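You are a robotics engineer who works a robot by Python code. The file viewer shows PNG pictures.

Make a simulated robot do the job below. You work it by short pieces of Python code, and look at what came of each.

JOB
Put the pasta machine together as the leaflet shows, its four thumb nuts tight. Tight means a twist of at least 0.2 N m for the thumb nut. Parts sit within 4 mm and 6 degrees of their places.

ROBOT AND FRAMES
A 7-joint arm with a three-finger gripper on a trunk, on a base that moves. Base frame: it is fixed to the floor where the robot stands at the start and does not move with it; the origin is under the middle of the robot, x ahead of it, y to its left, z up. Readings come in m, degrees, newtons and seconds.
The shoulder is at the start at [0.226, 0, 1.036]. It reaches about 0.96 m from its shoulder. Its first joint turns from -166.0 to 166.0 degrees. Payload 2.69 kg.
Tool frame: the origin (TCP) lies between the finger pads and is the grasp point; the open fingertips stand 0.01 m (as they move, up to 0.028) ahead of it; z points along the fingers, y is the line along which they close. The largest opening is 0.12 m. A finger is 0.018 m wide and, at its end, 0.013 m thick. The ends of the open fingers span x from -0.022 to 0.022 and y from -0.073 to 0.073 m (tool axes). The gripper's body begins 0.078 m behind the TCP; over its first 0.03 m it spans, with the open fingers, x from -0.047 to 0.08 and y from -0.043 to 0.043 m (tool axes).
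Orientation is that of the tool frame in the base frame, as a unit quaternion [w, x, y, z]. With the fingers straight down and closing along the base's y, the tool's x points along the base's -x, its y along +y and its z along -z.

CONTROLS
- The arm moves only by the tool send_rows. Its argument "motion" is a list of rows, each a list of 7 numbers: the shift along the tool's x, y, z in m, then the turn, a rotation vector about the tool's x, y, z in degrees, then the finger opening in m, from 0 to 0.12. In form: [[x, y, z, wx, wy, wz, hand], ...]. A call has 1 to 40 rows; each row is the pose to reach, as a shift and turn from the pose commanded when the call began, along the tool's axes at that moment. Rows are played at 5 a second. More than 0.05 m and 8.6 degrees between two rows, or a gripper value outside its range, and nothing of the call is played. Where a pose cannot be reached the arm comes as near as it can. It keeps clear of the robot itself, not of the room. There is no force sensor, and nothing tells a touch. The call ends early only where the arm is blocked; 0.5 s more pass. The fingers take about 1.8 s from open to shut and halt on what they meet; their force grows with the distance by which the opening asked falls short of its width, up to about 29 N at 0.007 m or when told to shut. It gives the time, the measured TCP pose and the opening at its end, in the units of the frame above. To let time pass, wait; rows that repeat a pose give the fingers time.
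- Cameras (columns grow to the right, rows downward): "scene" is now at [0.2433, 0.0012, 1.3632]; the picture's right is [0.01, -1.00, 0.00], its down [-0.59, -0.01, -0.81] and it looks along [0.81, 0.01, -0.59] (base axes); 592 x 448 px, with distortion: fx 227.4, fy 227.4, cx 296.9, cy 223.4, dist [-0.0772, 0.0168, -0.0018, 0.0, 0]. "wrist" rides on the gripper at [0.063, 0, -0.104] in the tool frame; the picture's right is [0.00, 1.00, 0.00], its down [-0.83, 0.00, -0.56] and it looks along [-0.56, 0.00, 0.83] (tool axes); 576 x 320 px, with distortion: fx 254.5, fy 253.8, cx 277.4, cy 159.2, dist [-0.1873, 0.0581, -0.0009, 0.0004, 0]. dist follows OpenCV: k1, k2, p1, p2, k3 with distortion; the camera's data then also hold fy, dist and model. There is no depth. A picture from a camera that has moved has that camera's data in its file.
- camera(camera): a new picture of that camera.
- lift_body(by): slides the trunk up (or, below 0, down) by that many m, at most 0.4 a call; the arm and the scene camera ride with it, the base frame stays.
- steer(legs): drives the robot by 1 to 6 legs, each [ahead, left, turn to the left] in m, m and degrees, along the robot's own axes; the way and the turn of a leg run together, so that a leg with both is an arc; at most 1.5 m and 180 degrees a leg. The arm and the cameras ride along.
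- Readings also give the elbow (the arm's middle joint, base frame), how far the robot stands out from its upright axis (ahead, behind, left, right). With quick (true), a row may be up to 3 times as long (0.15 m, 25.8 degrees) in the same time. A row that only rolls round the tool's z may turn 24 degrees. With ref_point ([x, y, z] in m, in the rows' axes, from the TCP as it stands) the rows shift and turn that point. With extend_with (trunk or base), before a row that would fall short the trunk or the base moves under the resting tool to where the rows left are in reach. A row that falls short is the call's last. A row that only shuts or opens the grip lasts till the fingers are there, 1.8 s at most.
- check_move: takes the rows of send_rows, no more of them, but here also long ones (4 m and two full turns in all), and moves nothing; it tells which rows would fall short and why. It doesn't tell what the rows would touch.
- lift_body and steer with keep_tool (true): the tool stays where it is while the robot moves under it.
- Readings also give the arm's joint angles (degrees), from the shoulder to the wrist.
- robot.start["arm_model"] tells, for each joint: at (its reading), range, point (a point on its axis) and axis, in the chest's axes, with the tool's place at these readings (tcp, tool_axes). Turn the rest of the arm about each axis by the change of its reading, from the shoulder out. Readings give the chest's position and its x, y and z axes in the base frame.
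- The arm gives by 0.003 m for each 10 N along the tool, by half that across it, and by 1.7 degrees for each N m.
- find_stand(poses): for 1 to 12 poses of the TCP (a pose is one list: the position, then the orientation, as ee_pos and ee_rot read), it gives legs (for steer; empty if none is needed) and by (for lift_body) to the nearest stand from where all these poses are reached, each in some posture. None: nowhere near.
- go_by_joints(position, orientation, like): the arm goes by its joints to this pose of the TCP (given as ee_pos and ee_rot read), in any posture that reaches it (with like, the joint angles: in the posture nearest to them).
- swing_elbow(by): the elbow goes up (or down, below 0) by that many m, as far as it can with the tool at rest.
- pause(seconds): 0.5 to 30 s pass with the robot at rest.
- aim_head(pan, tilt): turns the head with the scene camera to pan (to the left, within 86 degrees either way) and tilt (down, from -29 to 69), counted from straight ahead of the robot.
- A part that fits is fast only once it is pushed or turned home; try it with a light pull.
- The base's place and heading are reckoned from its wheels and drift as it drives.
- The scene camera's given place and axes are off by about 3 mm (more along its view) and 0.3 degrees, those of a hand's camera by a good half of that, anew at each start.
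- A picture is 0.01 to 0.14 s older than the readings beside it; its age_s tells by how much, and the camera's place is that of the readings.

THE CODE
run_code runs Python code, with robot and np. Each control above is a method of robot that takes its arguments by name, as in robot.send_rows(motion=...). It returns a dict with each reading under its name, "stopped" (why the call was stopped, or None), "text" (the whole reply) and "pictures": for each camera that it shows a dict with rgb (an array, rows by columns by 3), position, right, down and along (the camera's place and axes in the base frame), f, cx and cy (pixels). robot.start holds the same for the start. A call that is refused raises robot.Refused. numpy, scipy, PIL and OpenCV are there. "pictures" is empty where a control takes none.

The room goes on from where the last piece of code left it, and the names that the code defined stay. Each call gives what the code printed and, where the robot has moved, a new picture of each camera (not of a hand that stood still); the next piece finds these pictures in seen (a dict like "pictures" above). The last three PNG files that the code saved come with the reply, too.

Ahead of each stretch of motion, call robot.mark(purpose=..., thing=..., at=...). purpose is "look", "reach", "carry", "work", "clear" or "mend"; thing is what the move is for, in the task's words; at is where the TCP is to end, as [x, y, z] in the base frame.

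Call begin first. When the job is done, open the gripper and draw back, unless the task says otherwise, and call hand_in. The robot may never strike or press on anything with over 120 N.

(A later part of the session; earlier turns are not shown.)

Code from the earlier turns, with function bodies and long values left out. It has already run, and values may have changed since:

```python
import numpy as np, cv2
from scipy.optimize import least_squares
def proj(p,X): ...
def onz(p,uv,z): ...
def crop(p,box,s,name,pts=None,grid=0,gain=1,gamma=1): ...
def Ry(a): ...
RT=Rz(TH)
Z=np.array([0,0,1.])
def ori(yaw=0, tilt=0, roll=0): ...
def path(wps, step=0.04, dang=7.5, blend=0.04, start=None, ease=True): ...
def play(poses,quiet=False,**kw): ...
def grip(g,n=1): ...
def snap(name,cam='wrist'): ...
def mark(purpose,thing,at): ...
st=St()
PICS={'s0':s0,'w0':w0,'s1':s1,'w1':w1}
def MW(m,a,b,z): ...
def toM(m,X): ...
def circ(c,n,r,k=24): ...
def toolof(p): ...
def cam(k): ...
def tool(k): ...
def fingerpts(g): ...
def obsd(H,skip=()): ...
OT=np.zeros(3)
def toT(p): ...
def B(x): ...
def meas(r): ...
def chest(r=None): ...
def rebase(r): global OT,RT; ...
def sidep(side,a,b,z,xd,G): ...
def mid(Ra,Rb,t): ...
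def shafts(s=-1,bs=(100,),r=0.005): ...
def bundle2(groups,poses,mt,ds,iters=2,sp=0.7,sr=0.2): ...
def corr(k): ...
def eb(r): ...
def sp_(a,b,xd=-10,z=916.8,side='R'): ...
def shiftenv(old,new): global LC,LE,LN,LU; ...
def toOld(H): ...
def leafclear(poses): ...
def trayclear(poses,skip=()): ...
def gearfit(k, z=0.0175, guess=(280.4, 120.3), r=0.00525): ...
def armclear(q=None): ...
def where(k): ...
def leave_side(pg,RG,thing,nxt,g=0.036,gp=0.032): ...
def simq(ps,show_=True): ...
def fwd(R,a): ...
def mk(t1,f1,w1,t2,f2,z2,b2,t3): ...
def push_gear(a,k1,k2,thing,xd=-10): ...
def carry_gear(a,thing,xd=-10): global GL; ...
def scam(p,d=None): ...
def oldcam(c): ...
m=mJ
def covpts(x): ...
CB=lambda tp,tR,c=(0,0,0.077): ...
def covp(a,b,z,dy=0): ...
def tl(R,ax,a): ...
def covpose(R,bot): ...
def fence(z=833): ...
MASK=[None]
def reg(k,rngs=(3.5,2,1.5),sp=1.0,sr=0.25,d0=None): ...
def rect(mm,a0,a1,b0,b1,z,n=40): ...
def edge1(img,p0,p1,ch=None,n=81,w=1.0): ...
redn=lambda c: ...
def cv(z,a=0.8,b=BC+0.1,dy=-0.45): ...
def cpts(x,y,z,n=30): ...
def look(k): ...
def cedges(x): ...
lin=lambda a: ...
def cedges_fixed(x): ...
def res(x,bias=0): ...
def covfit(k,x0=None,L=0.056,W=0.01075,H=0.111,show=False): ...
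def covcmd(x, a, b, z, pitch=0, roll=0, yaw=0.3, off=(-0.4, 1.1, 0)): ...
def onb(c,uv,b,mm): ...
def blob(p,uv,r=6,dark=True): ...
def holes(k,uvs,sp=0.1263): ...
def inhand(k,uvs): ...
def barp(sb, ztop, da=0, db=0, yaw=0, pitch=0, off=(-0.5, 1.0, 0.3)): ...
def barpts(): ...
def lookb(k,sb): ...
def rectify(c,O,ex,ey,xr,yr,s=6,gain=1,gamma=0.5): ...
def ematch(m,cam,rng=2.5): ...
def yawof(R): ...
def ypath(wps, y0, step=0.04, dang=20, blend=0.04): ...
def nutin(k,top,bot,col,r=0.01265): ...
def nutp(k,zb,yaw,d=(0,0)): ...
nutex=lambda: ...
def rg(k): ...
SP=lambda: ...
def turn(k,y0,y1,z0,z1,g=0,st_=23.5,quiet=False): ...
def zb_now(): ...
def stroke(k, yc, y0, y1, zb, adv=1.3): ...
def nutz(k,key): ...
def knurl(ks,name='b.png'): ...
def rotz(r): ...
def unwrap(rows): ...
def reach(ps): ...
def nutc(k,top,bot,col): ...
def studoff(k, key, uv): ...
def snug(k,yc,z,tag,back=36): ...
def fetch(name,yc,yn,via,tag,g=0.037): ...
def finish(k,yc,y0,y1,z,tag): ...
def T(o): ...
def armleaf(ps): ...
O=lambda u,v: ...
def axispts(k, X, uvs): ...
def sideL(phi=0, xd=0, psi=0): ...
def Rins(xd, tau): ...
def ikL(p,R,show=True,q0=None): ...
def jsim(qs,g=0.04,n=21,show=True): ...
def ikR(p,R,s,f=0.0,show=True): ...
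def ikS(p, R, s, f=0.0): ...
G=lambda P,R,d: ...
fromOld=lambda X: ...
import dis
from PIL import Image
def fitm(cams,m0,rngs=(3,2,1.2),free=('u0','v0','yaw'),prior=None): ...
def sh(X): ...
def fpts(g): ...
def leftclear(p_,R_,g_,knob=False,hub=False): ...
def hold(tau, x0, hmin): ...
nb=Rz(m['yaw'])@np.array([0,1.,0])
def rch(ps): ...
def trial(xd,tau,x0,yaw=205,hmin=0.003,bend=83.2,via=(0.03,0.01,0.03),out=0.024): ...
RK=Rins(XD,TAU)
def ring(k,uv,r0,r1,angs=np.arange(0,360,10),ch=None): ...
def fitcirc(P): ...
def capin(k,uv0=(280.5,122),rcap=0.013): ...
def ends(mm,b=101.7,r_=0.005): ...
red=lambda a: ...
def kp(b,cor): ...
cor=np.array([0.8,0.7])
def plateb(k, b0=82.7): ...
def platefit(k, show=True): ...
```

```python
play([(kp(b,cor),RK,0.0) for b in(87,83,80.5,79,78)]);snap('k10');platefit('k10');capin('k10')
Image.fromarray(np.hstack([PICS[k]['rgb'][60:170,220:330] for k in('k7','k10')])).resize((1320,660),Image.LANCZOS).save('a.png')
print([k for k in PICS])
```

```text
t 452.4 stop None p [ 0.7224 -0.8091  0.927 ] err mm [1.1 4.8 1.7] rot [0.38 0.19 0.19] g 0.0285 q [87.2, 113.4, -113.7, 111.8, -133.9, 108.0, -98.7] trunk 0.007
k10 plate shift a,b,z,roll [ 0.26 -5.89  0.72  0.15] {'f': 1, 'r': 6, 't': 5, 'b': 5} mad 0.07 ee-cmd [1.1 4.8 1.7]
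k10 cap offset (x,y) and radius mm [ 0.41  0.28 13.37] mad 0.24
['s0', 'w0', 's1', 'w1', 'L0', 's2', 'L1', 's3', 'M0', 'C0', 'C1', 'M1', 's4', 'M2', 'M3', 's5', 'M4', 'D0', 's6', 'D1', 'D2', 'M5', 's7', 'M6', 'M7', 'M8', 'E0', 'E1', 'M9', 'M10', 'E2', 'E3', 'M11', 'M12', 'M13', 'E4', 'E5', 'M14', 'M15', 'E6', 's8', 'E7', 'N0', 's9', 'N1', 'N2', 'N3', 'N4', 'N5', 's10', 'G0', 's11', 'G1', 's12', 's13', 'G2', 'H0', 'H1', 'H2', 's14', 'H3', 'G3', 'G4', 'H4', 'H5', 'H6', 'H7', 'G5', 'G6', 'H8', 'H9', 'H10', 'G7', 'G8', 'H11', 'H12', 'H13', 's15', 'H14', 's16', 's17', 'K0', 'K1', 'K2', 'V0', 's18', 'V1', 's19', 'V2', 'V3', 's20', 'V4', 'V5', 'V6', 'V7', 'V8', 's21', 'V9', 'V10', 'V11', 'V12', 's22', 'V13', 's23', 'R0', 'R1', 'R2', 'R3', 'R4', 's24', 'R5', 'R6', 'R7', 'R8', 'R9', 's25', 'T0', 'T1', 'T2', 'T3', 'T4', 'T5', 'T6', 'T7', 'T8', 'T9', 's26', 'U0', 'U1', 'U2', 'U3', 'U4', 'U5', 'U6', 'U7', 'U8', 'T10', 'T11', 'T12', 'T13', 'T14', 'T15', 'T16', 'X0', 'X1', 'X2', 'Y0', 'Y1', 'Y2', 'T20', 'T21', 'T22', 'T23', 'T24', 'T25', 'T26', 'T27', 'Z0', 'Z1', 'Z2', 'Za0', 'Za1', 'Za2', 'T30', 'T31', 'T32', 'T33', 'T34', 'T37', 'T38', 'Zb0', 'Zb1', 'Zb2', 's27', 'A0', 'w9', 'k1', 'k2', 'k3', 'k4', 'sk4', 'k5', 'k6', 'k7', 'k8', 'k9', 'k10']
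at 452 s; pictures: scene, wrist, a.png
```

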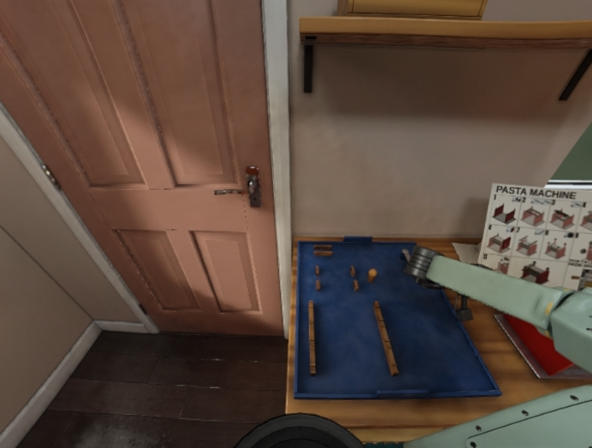

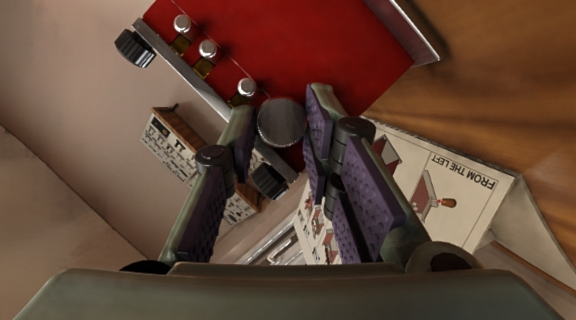

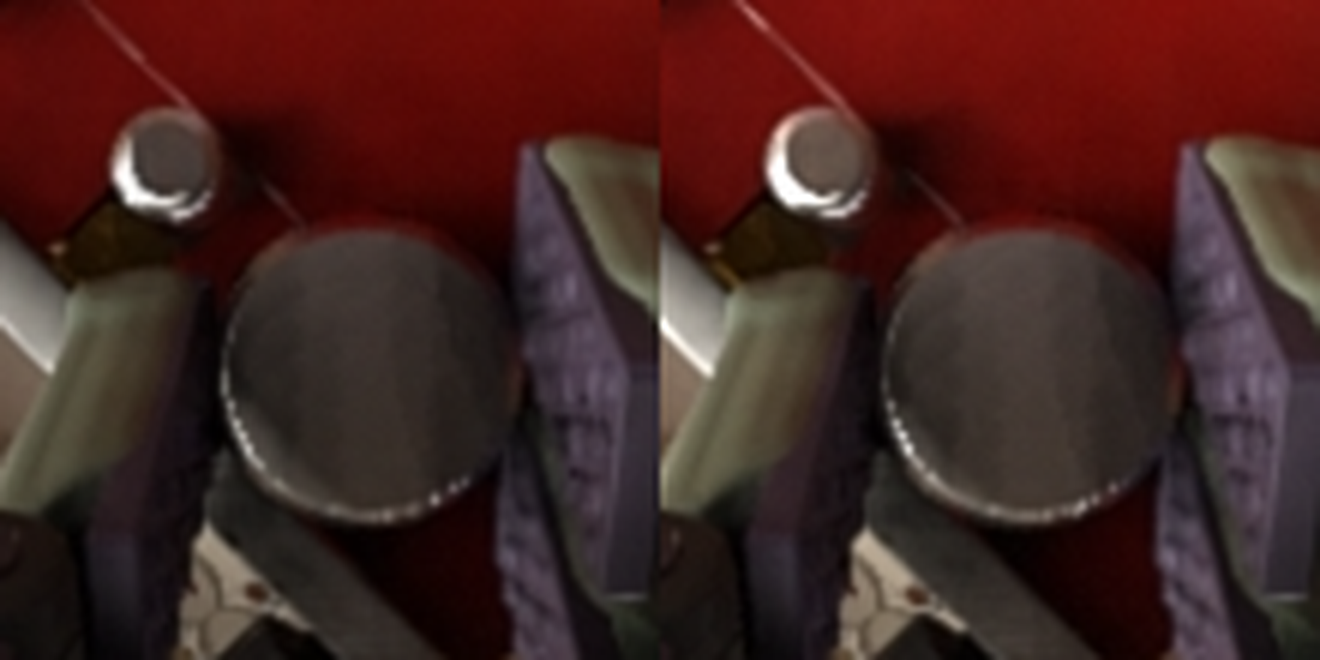

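```python
m['v0']-=1.2;m['u0']+=0.5
HB=np.array([0.9667+0.0025,-0.6543+0.001,0.8577]);PN=np.array([0.9044+0.0025,-0.6539+0.001,0.8856])
TC=18;dC=np.array([np.sin(np.radians(TC)),0,np.cos(np.radians(TC))]);eC=np.cross([0,1,0],dC)  # eC: from the pin toward the hub
def crankhold(s=0.035,dep=0.0075):
    # hub's top centre in the tool frame: tips' middle is s from the hub's axis and dep under the hub's top
    return np.array([0,0,0.03])+eC*s-dC*dep
HT=crankhold();RC=Rins(90,TC)
yawC=np.degrees(np.arctan2(*(HB-PN)[1::-1]))+180;Rq=ori(yawC)@Ry(-TC);print(yawC,Rq@dC,Rq@eC,HT)
pc=HB-Rq@HT;hovC=pc+[0,0,0.045]
p0=kp(83.6,cor-[0.5,0]);p1=p0-RK[:,2]*0.028
ps=path([(p1,RK,0.036,0.015),(hovC+[-0.03,0,0.02],Rq,0.034),(hovC,Rq,0.032)],start=(p0,RK,0.036),blend=0.02,dang=8.4)
print(len(ps));reach([(p0,RK,0.036)]+ps);simq(ps);trayclear(ps,skip=('knob',));leafclear(ps);armleaf(ps)
print([leftclear(*x,knob=True) for x in ps[:7]])
pinC=MW(m,m['c3'],83.2+31.5,916.8)-RC@HT
B=path([(pc,Rq,0.03),(pc+[0,0,0.06],Rq,0.03),(pinC+nb*0.03+[0,0,0.02],RC,0.03),(pinC+nb*0.024,RC,0.03),(pinC,RC,0.03)],start=(hovC,Rq,0.03),dang=8.4)
reach(ps+B);simq(ps+B);print(leftclear(pinC,RC,0.0134,True),leftclear(pinC,RC,0.022,True),pinC-RC[:,2]*0.235)
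```

```text
179.63213488139033 [ 0.  0. -1.] [ 1.     -0.0064 -0.    ] [0.031  0.     0.0121]
19
20 every row is in reach
q min [  49.  109. -121.   41. -134.  107.  -98.] max [  87.  116. -111.  113.  -63.  115.  -10.] end [  49.  109. -113.   41.  -64.  107.  -12.] elbow [ 0.67 -0.55  1.13] low 1.13
tray clearance 21.4 mm pin
leaflet clearance 116 mm
arm axis to leaflet 221 mm
[(2.7, 'knob'), (10.2, 'knob'), (20.9, 'knob'), (31.3, 'knob'), (43.2, 'knob'), (53.4, 'plate'), (60.8, 'plate')]
38 every row is in reach
q min [  49.  107. -121.   41. -145.   73.  -98.] max [  99.  124. -100.  132.  -63.  115.  133.] end [  98.  117. -118.  128. -145.   94.  132.] elbow [ 0.41 -0.64  1.18] low 1.12
(9.3, 'c3') (10.3, 'c2') [ 0.6888 -0.5727  0.9637]
at 452 s; pictures: scene, wrist
```

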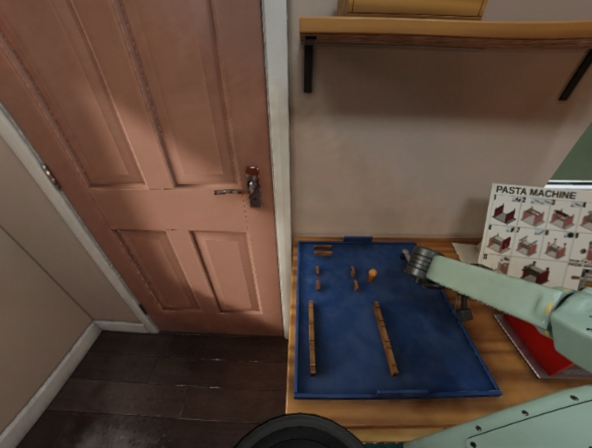

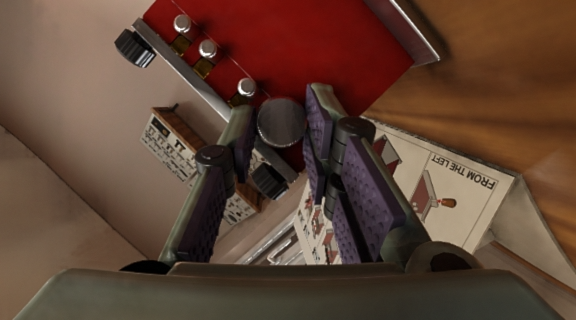

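```python
mark('clear','knob',p1)
play([(p0,RK,0.0),(p0,RK,0.036)])
if st.r['gripper_width']>0.033:
    mark('reach','crank',pc);play(ps);snap('q1');snap('sq1','scene')
    Image.fromarray(PICS['q1']['rgb']).resize((1152,640),Image.LANCZOS).save('a.png')
    crop(PICS['sq1'],(472,260,592,400),7,'b.png',gamma=0.7)
```

```text
Traceback (most recent call last):
  File "code219", line 1, in <module>
    mark('clear','knob',p1)
    ~~~~^^^^^^^^^^^^^^^^^^^
TypeError: 'list' object is not callable
at 452 s; pictures: none, as the robot has not moved
```

```python
import types
def gl(code):
    s={i.argval for i in dis.get_instructions(code) if i.opname=='LOAD_GLOBAL'}
    for c_ in code.co_consts:
        if isinstance(c_,types.CodeType): s|=gl(c_)
    return s
use={}
for n,f in list(globals().items()):
    if isinstance(f,types.FunctionType) and f.__globals__ is globals():
        for g_ in gl(f.__code__): use.setdefault(g_,[]).append(n)
for g_,fs in use.items():
    v=globals().get(g_,None)
    if g_ in globals() and not isinstance(v,(types.FunctionType,types.ModuleType,type)): print(g_,type(v).__name__,fs[:6])
dis.dis(mark)
dis.dis(toT)
```

```text
RT ndarray ['toT', 'meas', 'chest', 'rebase']
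OT ndarray ['toT', 'meas', 'chest', 'rebase']
Z ndarray ['leafpts', 'studs', 'lookb', 'nutex', 'SP']
nr ndarray ['res']
obs ndarray ['res']
c dict ['res']
RD ndarray ['ori']
st St ['sync', 'torows', 'path', 'report', 'play', 'grip']
robot Robot ['play', 'chk', 'snap', 'mark', 'reach', 'turn']
PICS dict ['snap', 'bundle', 'cam', 'tool', 'reg', 'bundle2']
B list ['mark']
CAMT ndarray ['leafpose', 'camtool', 'wcam', 'toolcam']
o tuple ['leafpose']
LE ndarray ['leafpose', 'shiftenv', 'leafclear', 'armleaf']
LU ndarray ['leafpose', 'shiftenv', 'leafclear', 'armleaf']
LC ndarray ['leafpose', 'shiftenv', 'leafclear', 'armleaf']
AM dict ['fk']
Q0 ndarray ['fk']
AP ndarray ['fk']
AX ndarray ['fk']
QR ndarray ['ik', 'iks', 'feas', 'ikL', 'ikR', 'ikS']
RC0 ndarray ['wcam', 'toolcam']
names list ['unpack']
keys list ['unpack']
MASK list ['ematch', 'platefit']
EXTOP list ['ematch']
ds dict ['cam', 'tool', 'reg', 'corr', 'studoff']
mt ndarray ['cam', 'reg']
m dict ['studs', 'reg', 'rollR', 'rp', 'clearance', 'sidep']
OFF ndarray ['rp']
sd ndarray ['scam']
OBST dict ['obsd']
PT dict ['scan', 'shiftenv']
CH0 tuple ['rebase']
EEOFF ndarray ['rebase']
ZS float ['shafts']
GEO list ['bundle2']
GL ndarray ['sp_', 'carry_gear', 'where']
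dc ndarray ['sp_', 'cv']
ENV list ['shiftenv', 'toOld', 'oldcam', 'fromOld']
LN ndarray ['shiftenv', 'leafclear', 'armleaf']
ct dict ['gearfit']
GH ndarray ['carry_gear']
R0 ndarray ['mk']
p ndarray ['mk']
R ndarray ['mk']
a float ['mk']
CBOT ndarray ['covp', 'covpose', 'look']
tp ndarray ['cpts', 'cedges', 'cedges_fixed']
tR ndarray ['cpts', 'cedges', 'cedges_fixed']
dS ndarray ['cpts']
HB ndarray ['barp', 'barpts', 'lookb']
OFFS ndarray ['nutp']
NB ndarray ['nutp', 'nutex', 'zb_now']
STUD dict ['nutp', 'SP', 'nutz', 'studoff']
NP dict ['fetch']
mPrev dict ['sh']
foot ndarray ['trial']
nb ndarray ['trial']
FK ndarray ['capin']
dK ndarray ['capin']
FK2 ndarray ['kp']
RK ndarray ['kp']
dC ndarray ['crankhold']
eC ndarray ['crankhold']
 69           RESUME                   0
              LOAD_GLOBAL              0 (robot)
              LOAD_ATTR                3 (mark + NULL|self)
              LOAD_FAST_LOAD_FAST      1 (purpose, thing)
              LOAD_GLOBAL              5 (B + NULL)
              LOAD_FAST                2 (at)
              CALL                     1
              LOAD_CONST               1 (('purpose', 'thing', 'at'))
              CALL_KW                  3
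              POP_TOP
              RETURN_CONST             0 (None)
  3           RESUME                   0

  4           LOAD_GLOBAL              1 (dict + NULL)
              LOAD_FAST                0 (p)
              CALL                     1
              STORE_FAST               1 (q)
              LOAD_GLOBAL              2 (RT)
              LOAD_ATTR                4 (T)
              LOAD_GLOBAL              6 (np)
              LOAD_ATTR                9 (array + NULL|self)
              LOAD_FAST                0 (p)
              LOAD_CONST               1 ('position')
              BINARY_SUBSCR
              LOAD_GLOBAL             10 (float)
              CALL                     2
              LOAD_GLOBAL             12 (OT)
              BINARY_OP               10 (-)
              BINARY_OP                4 (@)
              LOAD_FAST                1 (q)
              LOAD_CONST               1 ('position')
              STORE_SUBSCR

  5           LOAD_CONST               2 (('right', 'down', 'along'))
              GET_ITER
      L1:     FOR_ITER                50 (to L2)
              STORE_FAST               2 (k)
              LOAD_GLOBAL              2 (RT)
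              LOAD_ATTR                4 (T)
              LOAD_GLOBAL              6 (np)
              LOAD_ATTR                9 (array + NULL|self)
              LOAD_FAST_LOAD_FAST      2 (p, k)
              BINARY_SUBSCR
              LOAD_GLOBAL             10 (float)
              CALL                     2
              BINARY_OP                4 (@)
              LOAD_FAST_LOAD_FAST     18 (q, k)
              STORE_SUBSCR
              JUMP_BACKWARD           52 (to L1)
      L2:     END_FOR
              POP_TOP

  6           LOAD_FAST                1 (q)
              RETURN_VALUE
at 452 s; pictures: none, as the robot has not moved
```

```python
def B(p): return [round(float(x),4) for x in RT@np.array(p,float)+OT]
print(B(st.p),st.r['ee_pos'])
assert np.linalg.norm(np.array(B(st.p))-st.r['ee_pos'])<0.012
mark('clear','knob',p1)
play([(p0,RK,0.0),(p0,RK,0.036)])
if st.r['gripper_width']>0.033:
    mark('reach','crank',pc);play(ps);snap('q1');snap('sq1','scene')
    Image.fromarray(PICS['q1']['rgb']).resize((1152,640),Image.LANCZOS).save('a.png')
    crop(PICS['sq1'],(472,260,592,400),7,'b.png',gamma=0.7)
```

```text
[0.8539, -0.0414, 0.9253] [0.853, -0.0366, 0.927]
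t 453.2 stop None p [ 0.7214 -0.8096  0.9257] err mm [ 0.1 -0.2  0.4] rot [-0.08  0.1   0.26] g 0.0355 q [87.2, 113.6, -113.9, 112.0, -134.3, 108.1, -98.3] trunk 0.007
t 457.7 stop None p [ 0.9433 -0.6515  0.9266] err mm [-0.2  1.7  2.9] rot [0.36 0.14 0.18] g 0.0322 q [49.6, 108.6, -111.9, 41.7, -64.9, 108.0, -11.7] trunk 0.007
at 458 s; pictures: scene, wrist, a.png, b.png
```

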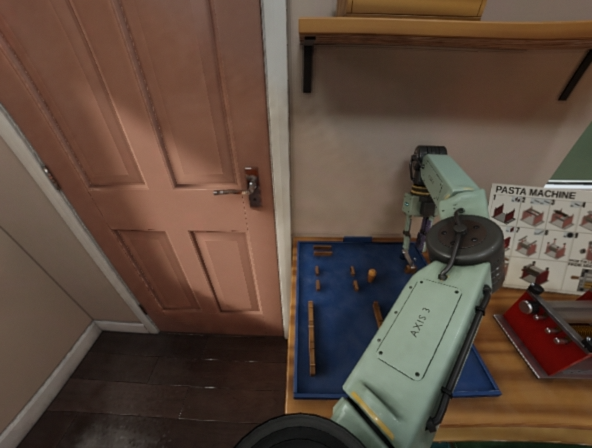

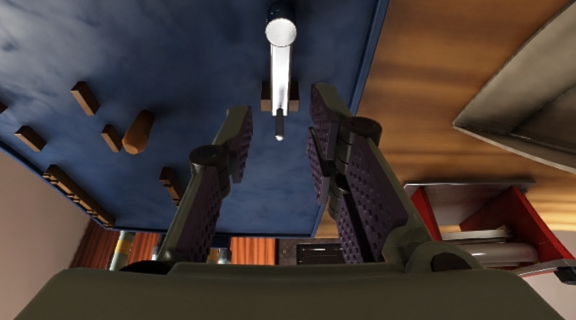

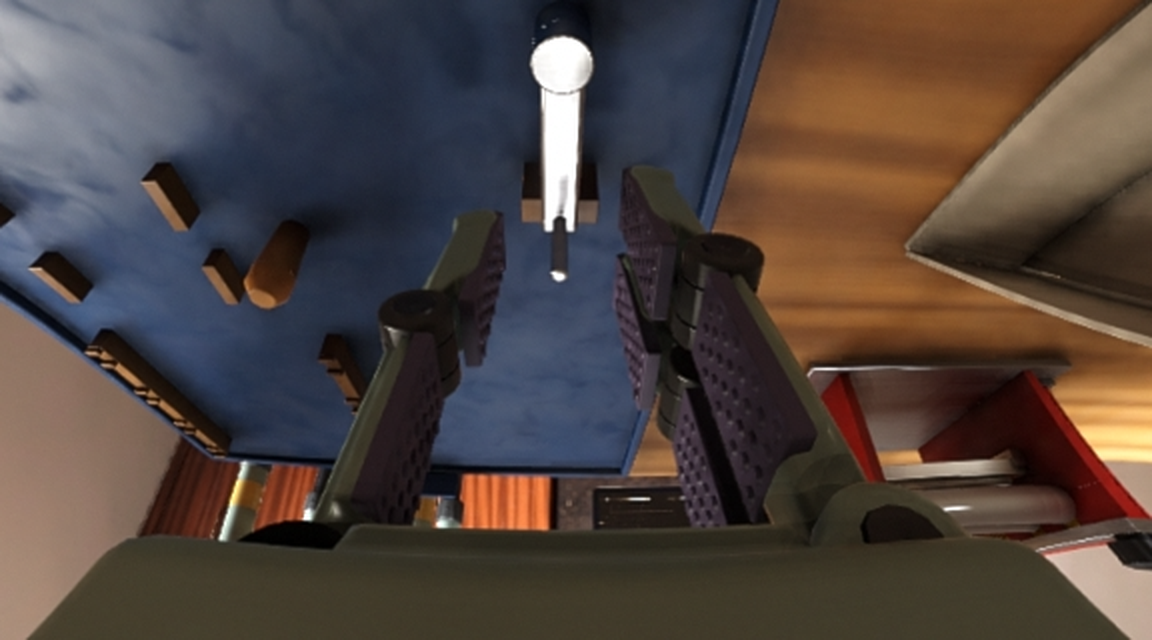

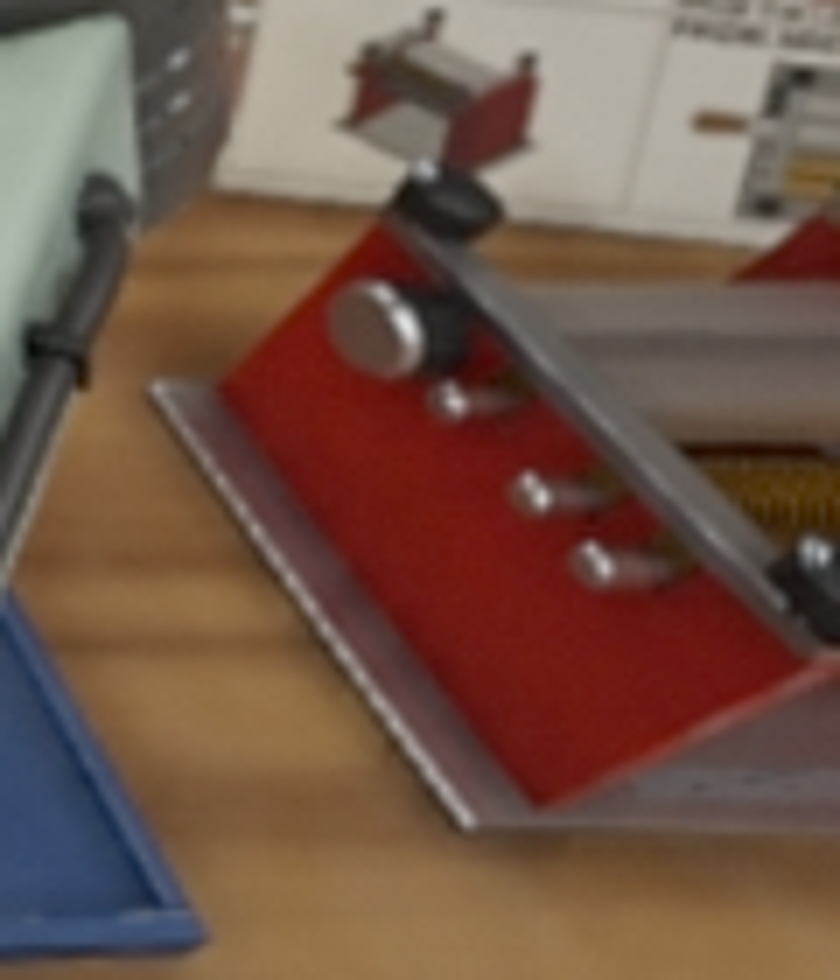

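```python
cq=cam('q1')
def crankpts(H,e,d,L=0.0315):
    # H hub top centre, e from pin to hub, d down the hub's axis
    y=np.cross(d,e);Pn=H-e*0.0617
    arm=[H+d*z+y*s*0.0067-e*t for z in(0.0012,) for s in(-1,1) for t in np.linspace(0.008,0.068,12)]
    return np.vstack([circ(H,d,0.0095,20),circ(H+d*L,d,0.0095,20),circ(Pn-d*0.0279,d,0.0032,8),circ(Pn+d*0.0012,d,0.0032,8),arm])
eW=(HB-PN)*[1,1,0];eW/=np.linalg.norm(eW)
crop(cq,(230,0,330,150),8,'a.png',pts=proj(cq,crankpts(HB,eW,-Z)),gamma=0.8) if False else None
def showp(c_,box,s,name,P,gamma=1.0):
    from PIL import ImageDraw
    im=Image.fromarray((255*(c_['rgb'][box[1]:box[3],box[0]:box[2]]/255.)**gamma).astype(np.uint8)).resize(((box[2]-box[0])*s,(box[3]-box[1])*s),Image.BICUBIC);d=ImageDraw.Draw(im)
    if P is not None:
        for u_,v_ in proj(c_,P): X,Y=(u_-box[0]+0.5)*s,(v_-box[1]+0.5)*s;d.rectangle([X-1,Y-1,X+1,Y+1],fill=(0,255,0))
    if name: im.save(name)
    return im
showp(cq,(230,0,330,150),7,'a.png',crankpts(HB,eW,-Z),0.7)
showp(cq,(396,170,576,290),7,'b.png',None,0.7)
```

```text
at 458 s; pictures: a.png, b.png
```

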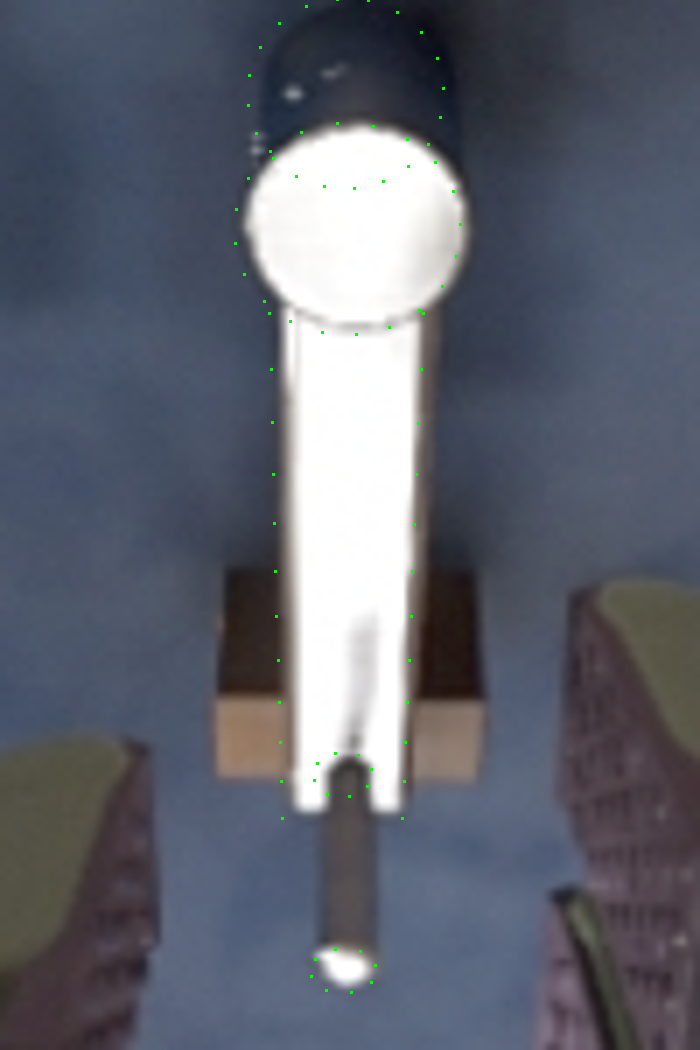

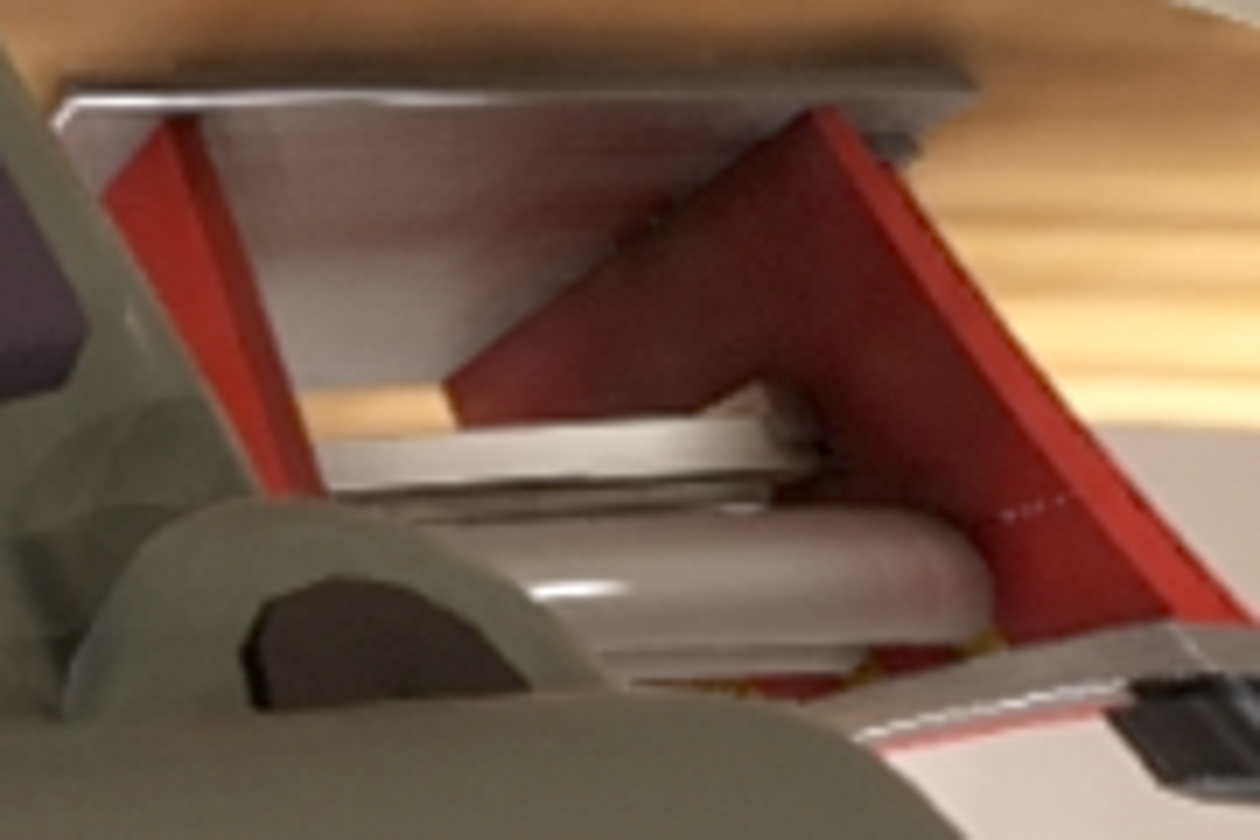

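```python
h_=onz(cq,(280.7,31.8),0.8577);pt_=onz(cq,(278.9,137.8),0.8856);pb_=onz(cq,(279.5,110.4),0.8565)
print(h_,pt_,pb_,np.linalg.norm((h_-pt_)[:2]))
for z in(0.845,0.8515): print('block',[onz(cq,uv,z).round(4) for uv in((260.3,99),(298.9,99),(260.5,110.8))])
print('block foot',onz(cq,(261.6,81),0.824),onz(cq,(297.6,81),0.824))
print('hub foot far edge',onz(cq,(281.3,0.8),0.826))
print('arm w',np.linalg.norm(onz(cq,(269.8,46.6),0.855)-onz(cq,(292.4,46.6),0.855)),np.linalg.norm(onz(cq,(270.1,110.9),0.855)-onz(cq,(288.6,110.9),0.855)))
print(T([('q1',(280.7,31.8)),('k3',(443,213))]))
crop(cam('k3'),(410,185,480,255),10,'a.png')
```

```text
[ 0.9698 -0.6542  0.8577] [ 0.908  -0.6531  0.8856] [ 0.9073 -0.6537  0.8565] 0.061873365312990515
block [array([ 0.9093, -0.6387,  0.845 ]), array([ 0.9092, -0.669 ,  0.845 ]), array([ 0.897 , -0.6382,  0.845 ])]
block [array([ 0.9145, -0.6392,  0.8515]), array([ 0.9144, -0.6683,  0.8515]), array([ 0.9027, -0.6388,  0.8515])]
block foot [ 0.9118 -0.6389  0.824 ] [ 0.9117 -0.669   0.824 ]
hub foot far edge [ 0.9776 -0.6549  0.826 ]
arm w 0.014052143896397064 0.014225458082089762
(array([ 0.9691, -0.654 ,  0.8544]), array([1.2, 1.2]))
at 458 s; pictures: a.png
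```

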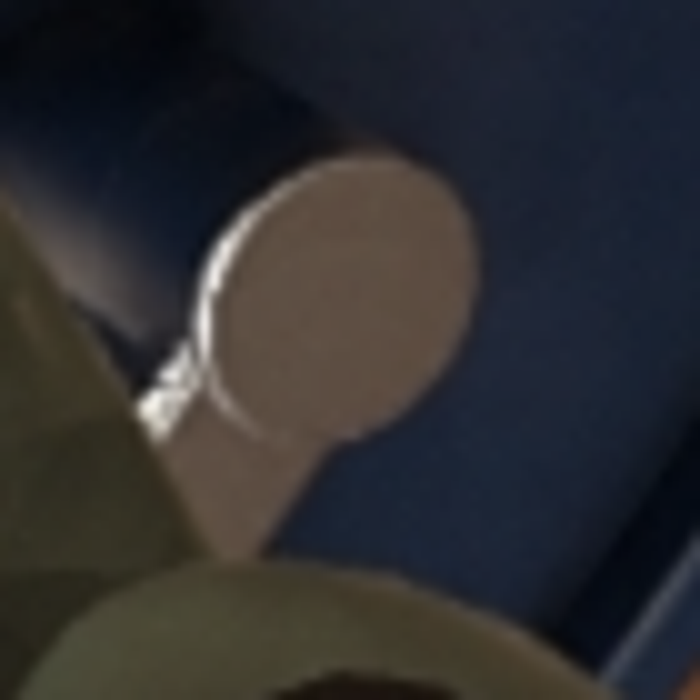

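```python
print(T([('q1',(280.7,31.8)),('k3',(443.7,214.3))]))
HB=onz(cq,(280.7,31.8),0.8555);pb_=onz(cq,(279.5,110.4),0.8543);print(HB,pb_)
yawC=np.degrees(np.arctan2(*(HB-pb_)[1::-1]))+180;Rq=ori(yawC)@Ry(-TC)
HT=crankhold(0.0365,0.0095)+[0,0.0005,0];pc=HB-Rq@HT;print(yawC,pc,HT)
ps=path([(pc+[0,0,0.02],Rq,0.028),(pc,Rq,0.024,0.012)],blend=0.005)
if reach(ps):
    play(ps);snap('q2')
    showp(cam('q2'),(200,0,360,200),5,'a.png',crankpts(HB,Rq@eC,-Z),0.7)
```

```text
(array([ 0.969 , -0.6541,  0.8551]), array([0.6, 0.6]))
[ 0.9688 -0.6543  0.8555] [ 0.9054 -0.6537  0.8543]
179.51221003989892 [ 0.9416 -0.6535  0.8745] [0.0318 0.0005 0.0097]
4 every row is in reach
t 459.1 stop None p [ 0.9397 -0.6523  0.8766] err mm [-1.9  1.2  2.1] rot [0.38 0.25 0.29] g 0.0238 q [51.3, 105.5, -112.5, 45.9, -65.9, 103.5, -9.6] trunk 0.007
at 459 s; pictures: scene, wrist, a.png
```

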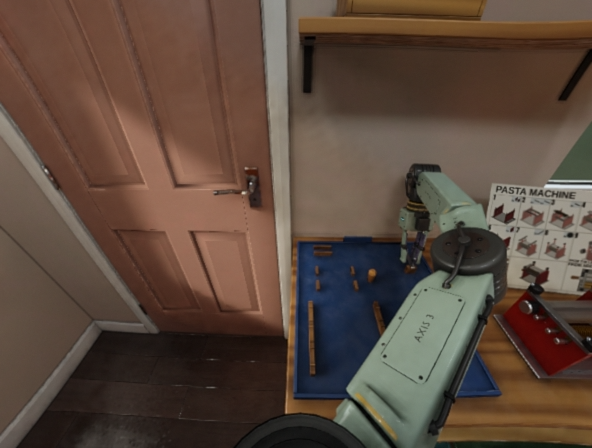

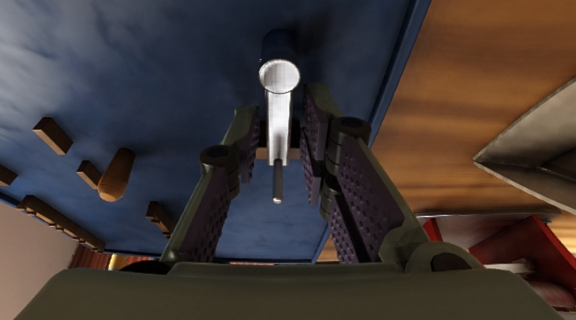

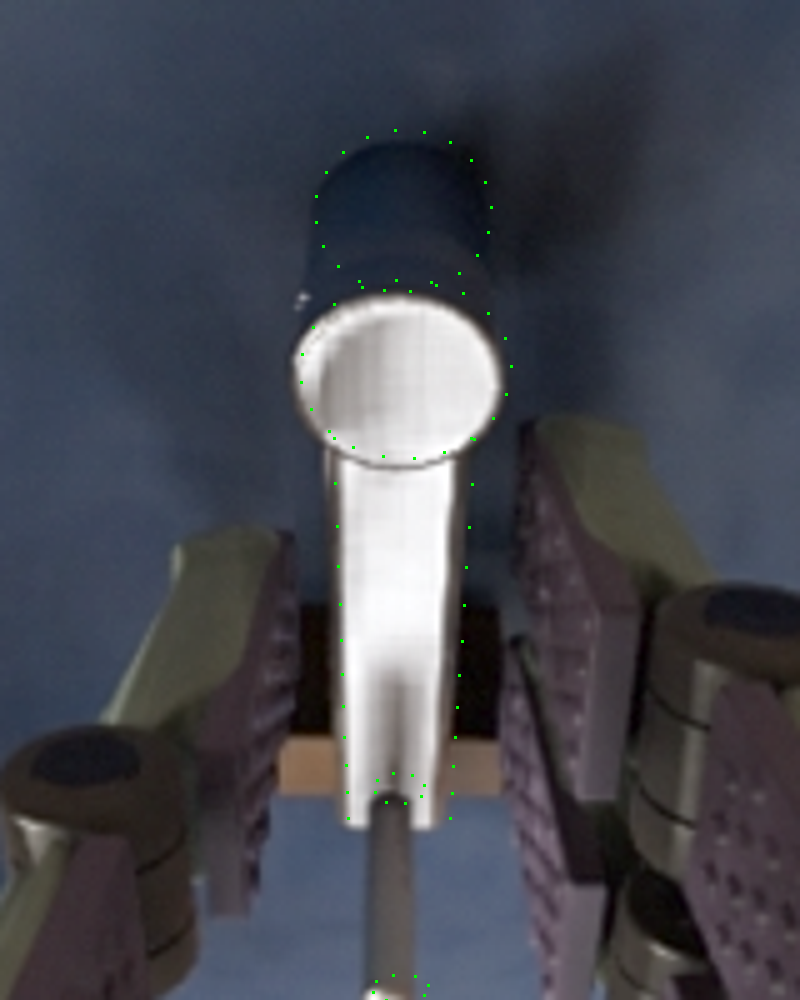

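```python
grip(0.0);snap('q3')
ims=[showp(cam(k),(235,15,325,215),5,None,None,0.6) for k in('q2','q3')]
Image.fromarray(np.hstack([np.array(i) for i in ims])).save('a.png')
```

```text
t 459.9 stop None p [ 0.9413 -0.6523  0.877 ] err mm [-0.3  1.2  2.5] rot [0.38 0.25 0.29] g 0.0139 q [51.3, 105.6, -112.5, 45.9, -65.9, 103.6, -9.6] trunk 0.007
at 460 s; pictures: scene, wrist, a.png
```

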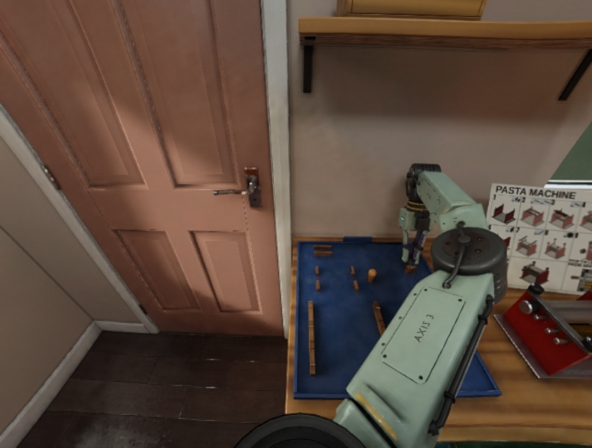

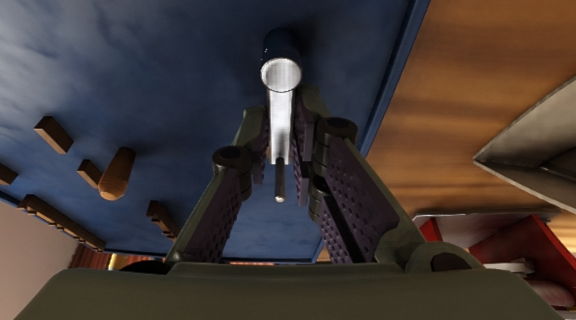

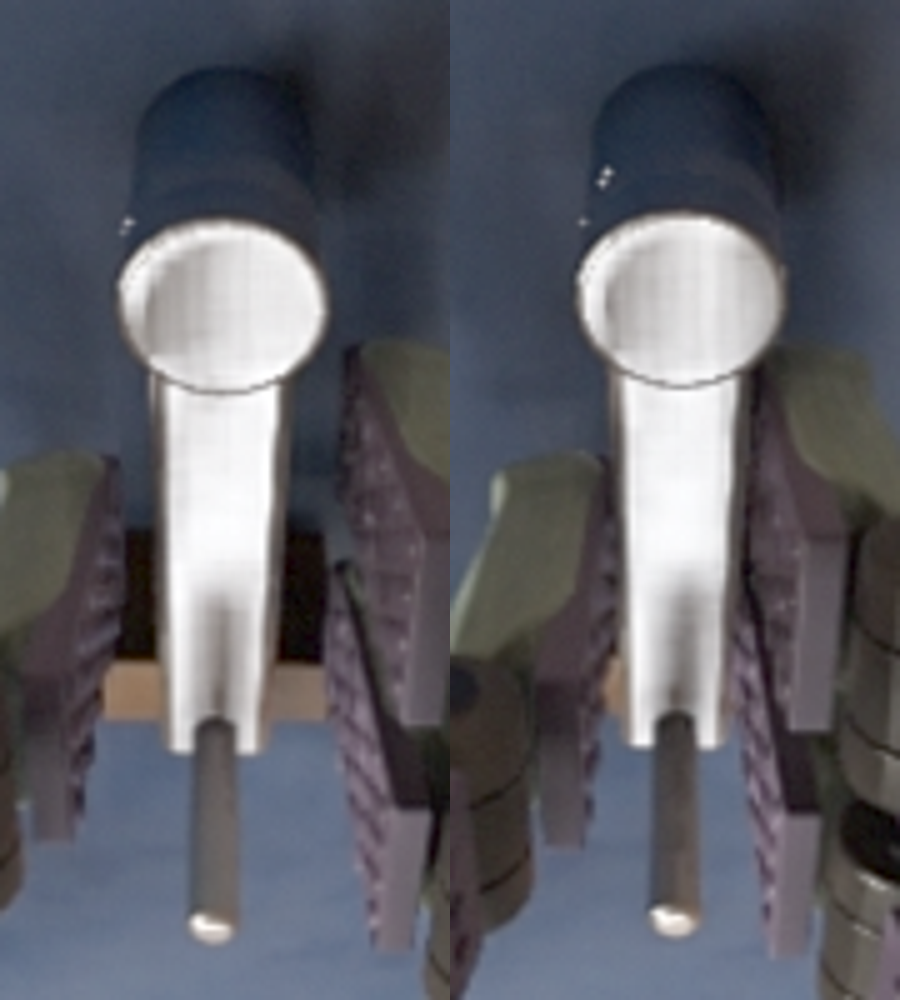

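```python
HT=HT+dC*(-0.001)
CP=crankpts(HT,eC,dC)
def cp(b,cor=(0,0),R_=None,F=None):
    R_=RC if R_ is None else R_;F=HT+dC*0.0315 if F is None else F
    return MW(m,m['c3']+cor[0],b,916.8+cor[1])-R_@F
viaC=cp(119,(0,2))
ps=path([(pc+[0,0,0.05],Rq,0.0),(viaC+[0.02,0.025,0.022],RC,0.0),(viaC,RC,0.0,0.02)],dang=8.4)
print(len(ps));reach(ps+path([(cp(83),RC,0.)],start=(viaC,RC,0.)));simq(ps);pg=[(a,b,0.014) for a,b,_ in ps]
SK=('knob','hub','pin','crank','cblk');trayclear(pg,skip=SK);leafclear(pg);armleaf(ps)
print([round(obsd(toOld(a+CP@b.T),('knob','hub','pin','crank'))[0]*1e3) for a,b,_ in ps])
print([toM(m,a+CP@b.T)[:,1].min().round() for a,b,_ in ps[-8:]],min(leftclear(*x,True) for x in pg[-10:]))
print(np.array([toM(m,a-b[:,2]*0.235) for a,b,_ in ps[::3]]).round())
```

```text
19
20 every row is in reach
q min [  51.  107. -118.   45. -142.   73.  -10.] max [  95.  124. -101.  132.  -65.  105.  136.] end [  95.  119. -118.  132. -142.   98.  136.] elbow [ 0.42 -0.64  1.19] low 1.12
tray clearance 44.4 mm rimR
leaflet clearance 125 mm
arm axis to leaflet 214 mm
[33, 45, 41, 38, 41, 50, 54, 54, 48, 43, 39, 37, 37, 38, 42, 41, 36, 34, 35]
[np.float64(163.0), np.float64(157.0), np.float64(152.0), np.float64(148.0), np.float64(145.0), np.float64(136.0), np.float64(124.0), np.float64(119.0)] (31.2, 'c3')
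[[ 338.  279. 1121.]
 [ 258.  300. 1153.]
 [ 171.  336. 1138.]
 [ 102.  373. 1103.]
 [  57.  403. 1052.]
 [  35.  416.  993.]
 [  12.  392.  964.]]
at 460 s; pictures: scene, wrist
```

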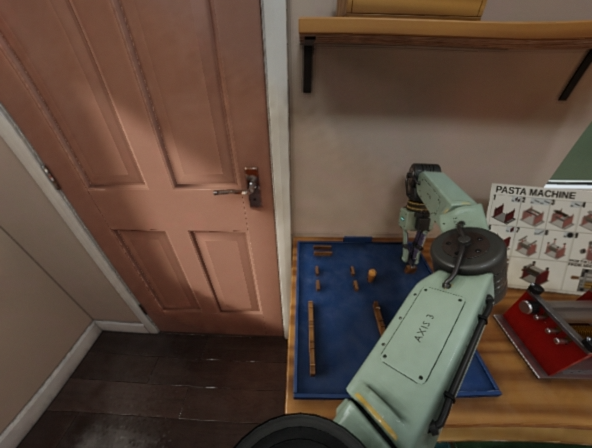

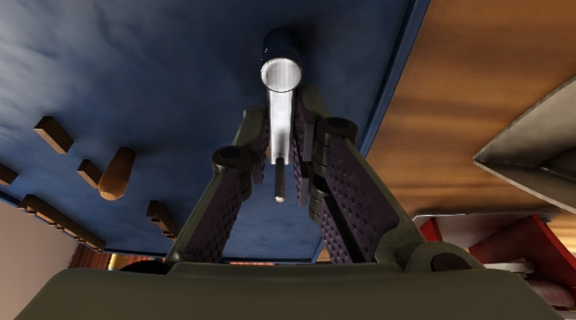

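```python
mark('carry','crank',cp(83.2));play(ps);snap('q4')
c_4=cam('q4');p_,R_=tool('q4')
Image.fromarray(PICS['q4']['rgb']).resize((1152,640),Image.LANCZOS).save('a.png')
showp(c_4,(200,0,360,215),5,'b.png',np.vstack([p_+CP@R_.T,ends(m,100)]),0.7)
```

```text
t 464.2 stop None p [ 0.6886 -0.764   0.8941] err mm [-0.3 -0.6  2.5] rot [ 0.17 -0.04  0.57] g 0.0139 q [101.1, 108.7, -110.2, 131.9, -149.5, 104.0, 125.2] trunk 0.007
at 464 s; pictures: scene, wrist, a.png, b.png
```

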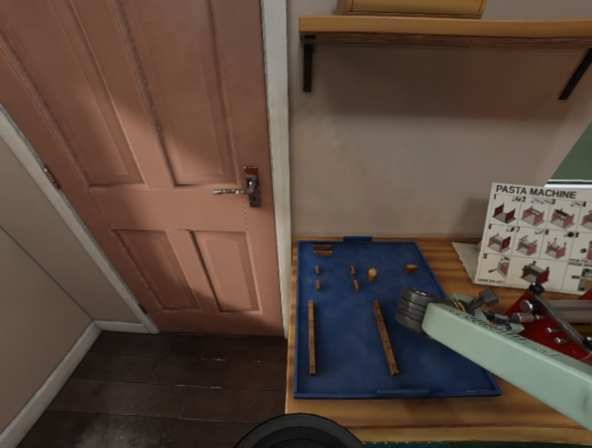

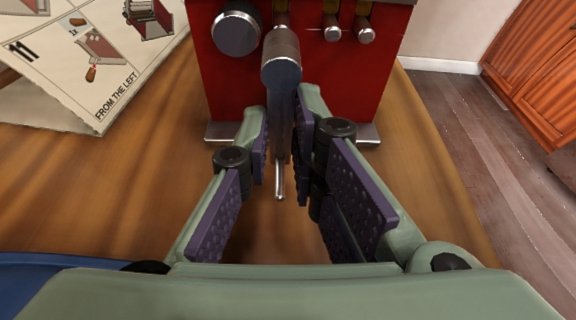

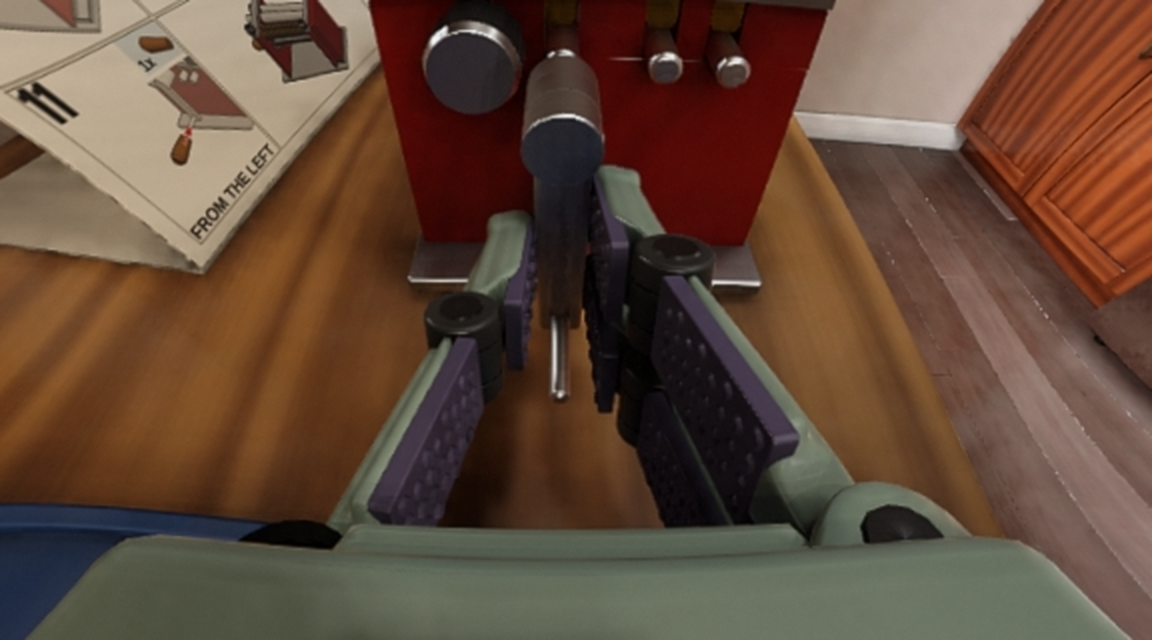

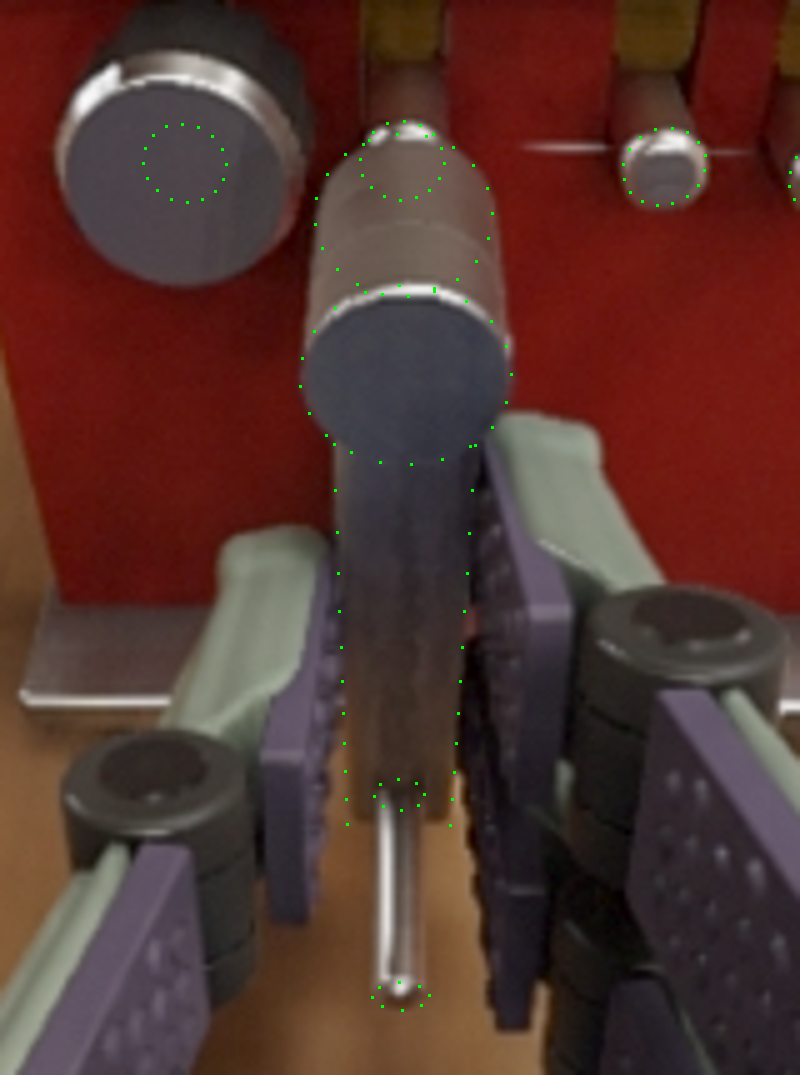

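```python
MASK[0]=lambda uv,c:(uv[:,1]>78)&(uv[:,0]>222)&(uv[:,0]<360)
x4=platefit('q4')
for k,uv in(('c2',(332.5,33.3)),('c1',(366.2,35.3))):
    print(k,[(onb(c_4,uv,b,m)-[m[k],0,916.8])[[0,2]].round(1) for b in(99,100,101)])
# knob cap: its distance from the plate
E_=ring('q4',(235.5,35.8),17,25,angs=np.arange(20,170,10))
for b in(104,106,108):
    P_=np.array([onb(c_4,uv,b,m) for uv in E_])[:,[0,2]]*1e-3;print(b,(fitcirc(P_)[0]*1e3).round(1))
showp(c_4,(180,0,420,150),6,'a.png',None,0.7)
```

```text
q4 plate shift a,b,z,roll [-0.66  0.64  0.7   0.3 ] {'f': 16, 'r': 16, 't': 0, 'b': 2} mad 0.09 ee-cmd [-0.3 -0.6  2.5]
c2 [array([-0.3, -0.6]), array([-0.1, -0.2]), array([0.1, 0.3])]
c1 [array([-1. , -0.8]), array([-0.6, -0.4]), array([-0.3,  0.1])]
104 [ 38.3 916.6  14. ]
106 [ 38.  917.5  13.9]
108 [ 37.6 918.4  13.7]
at 464 s; pictures: a.png
```

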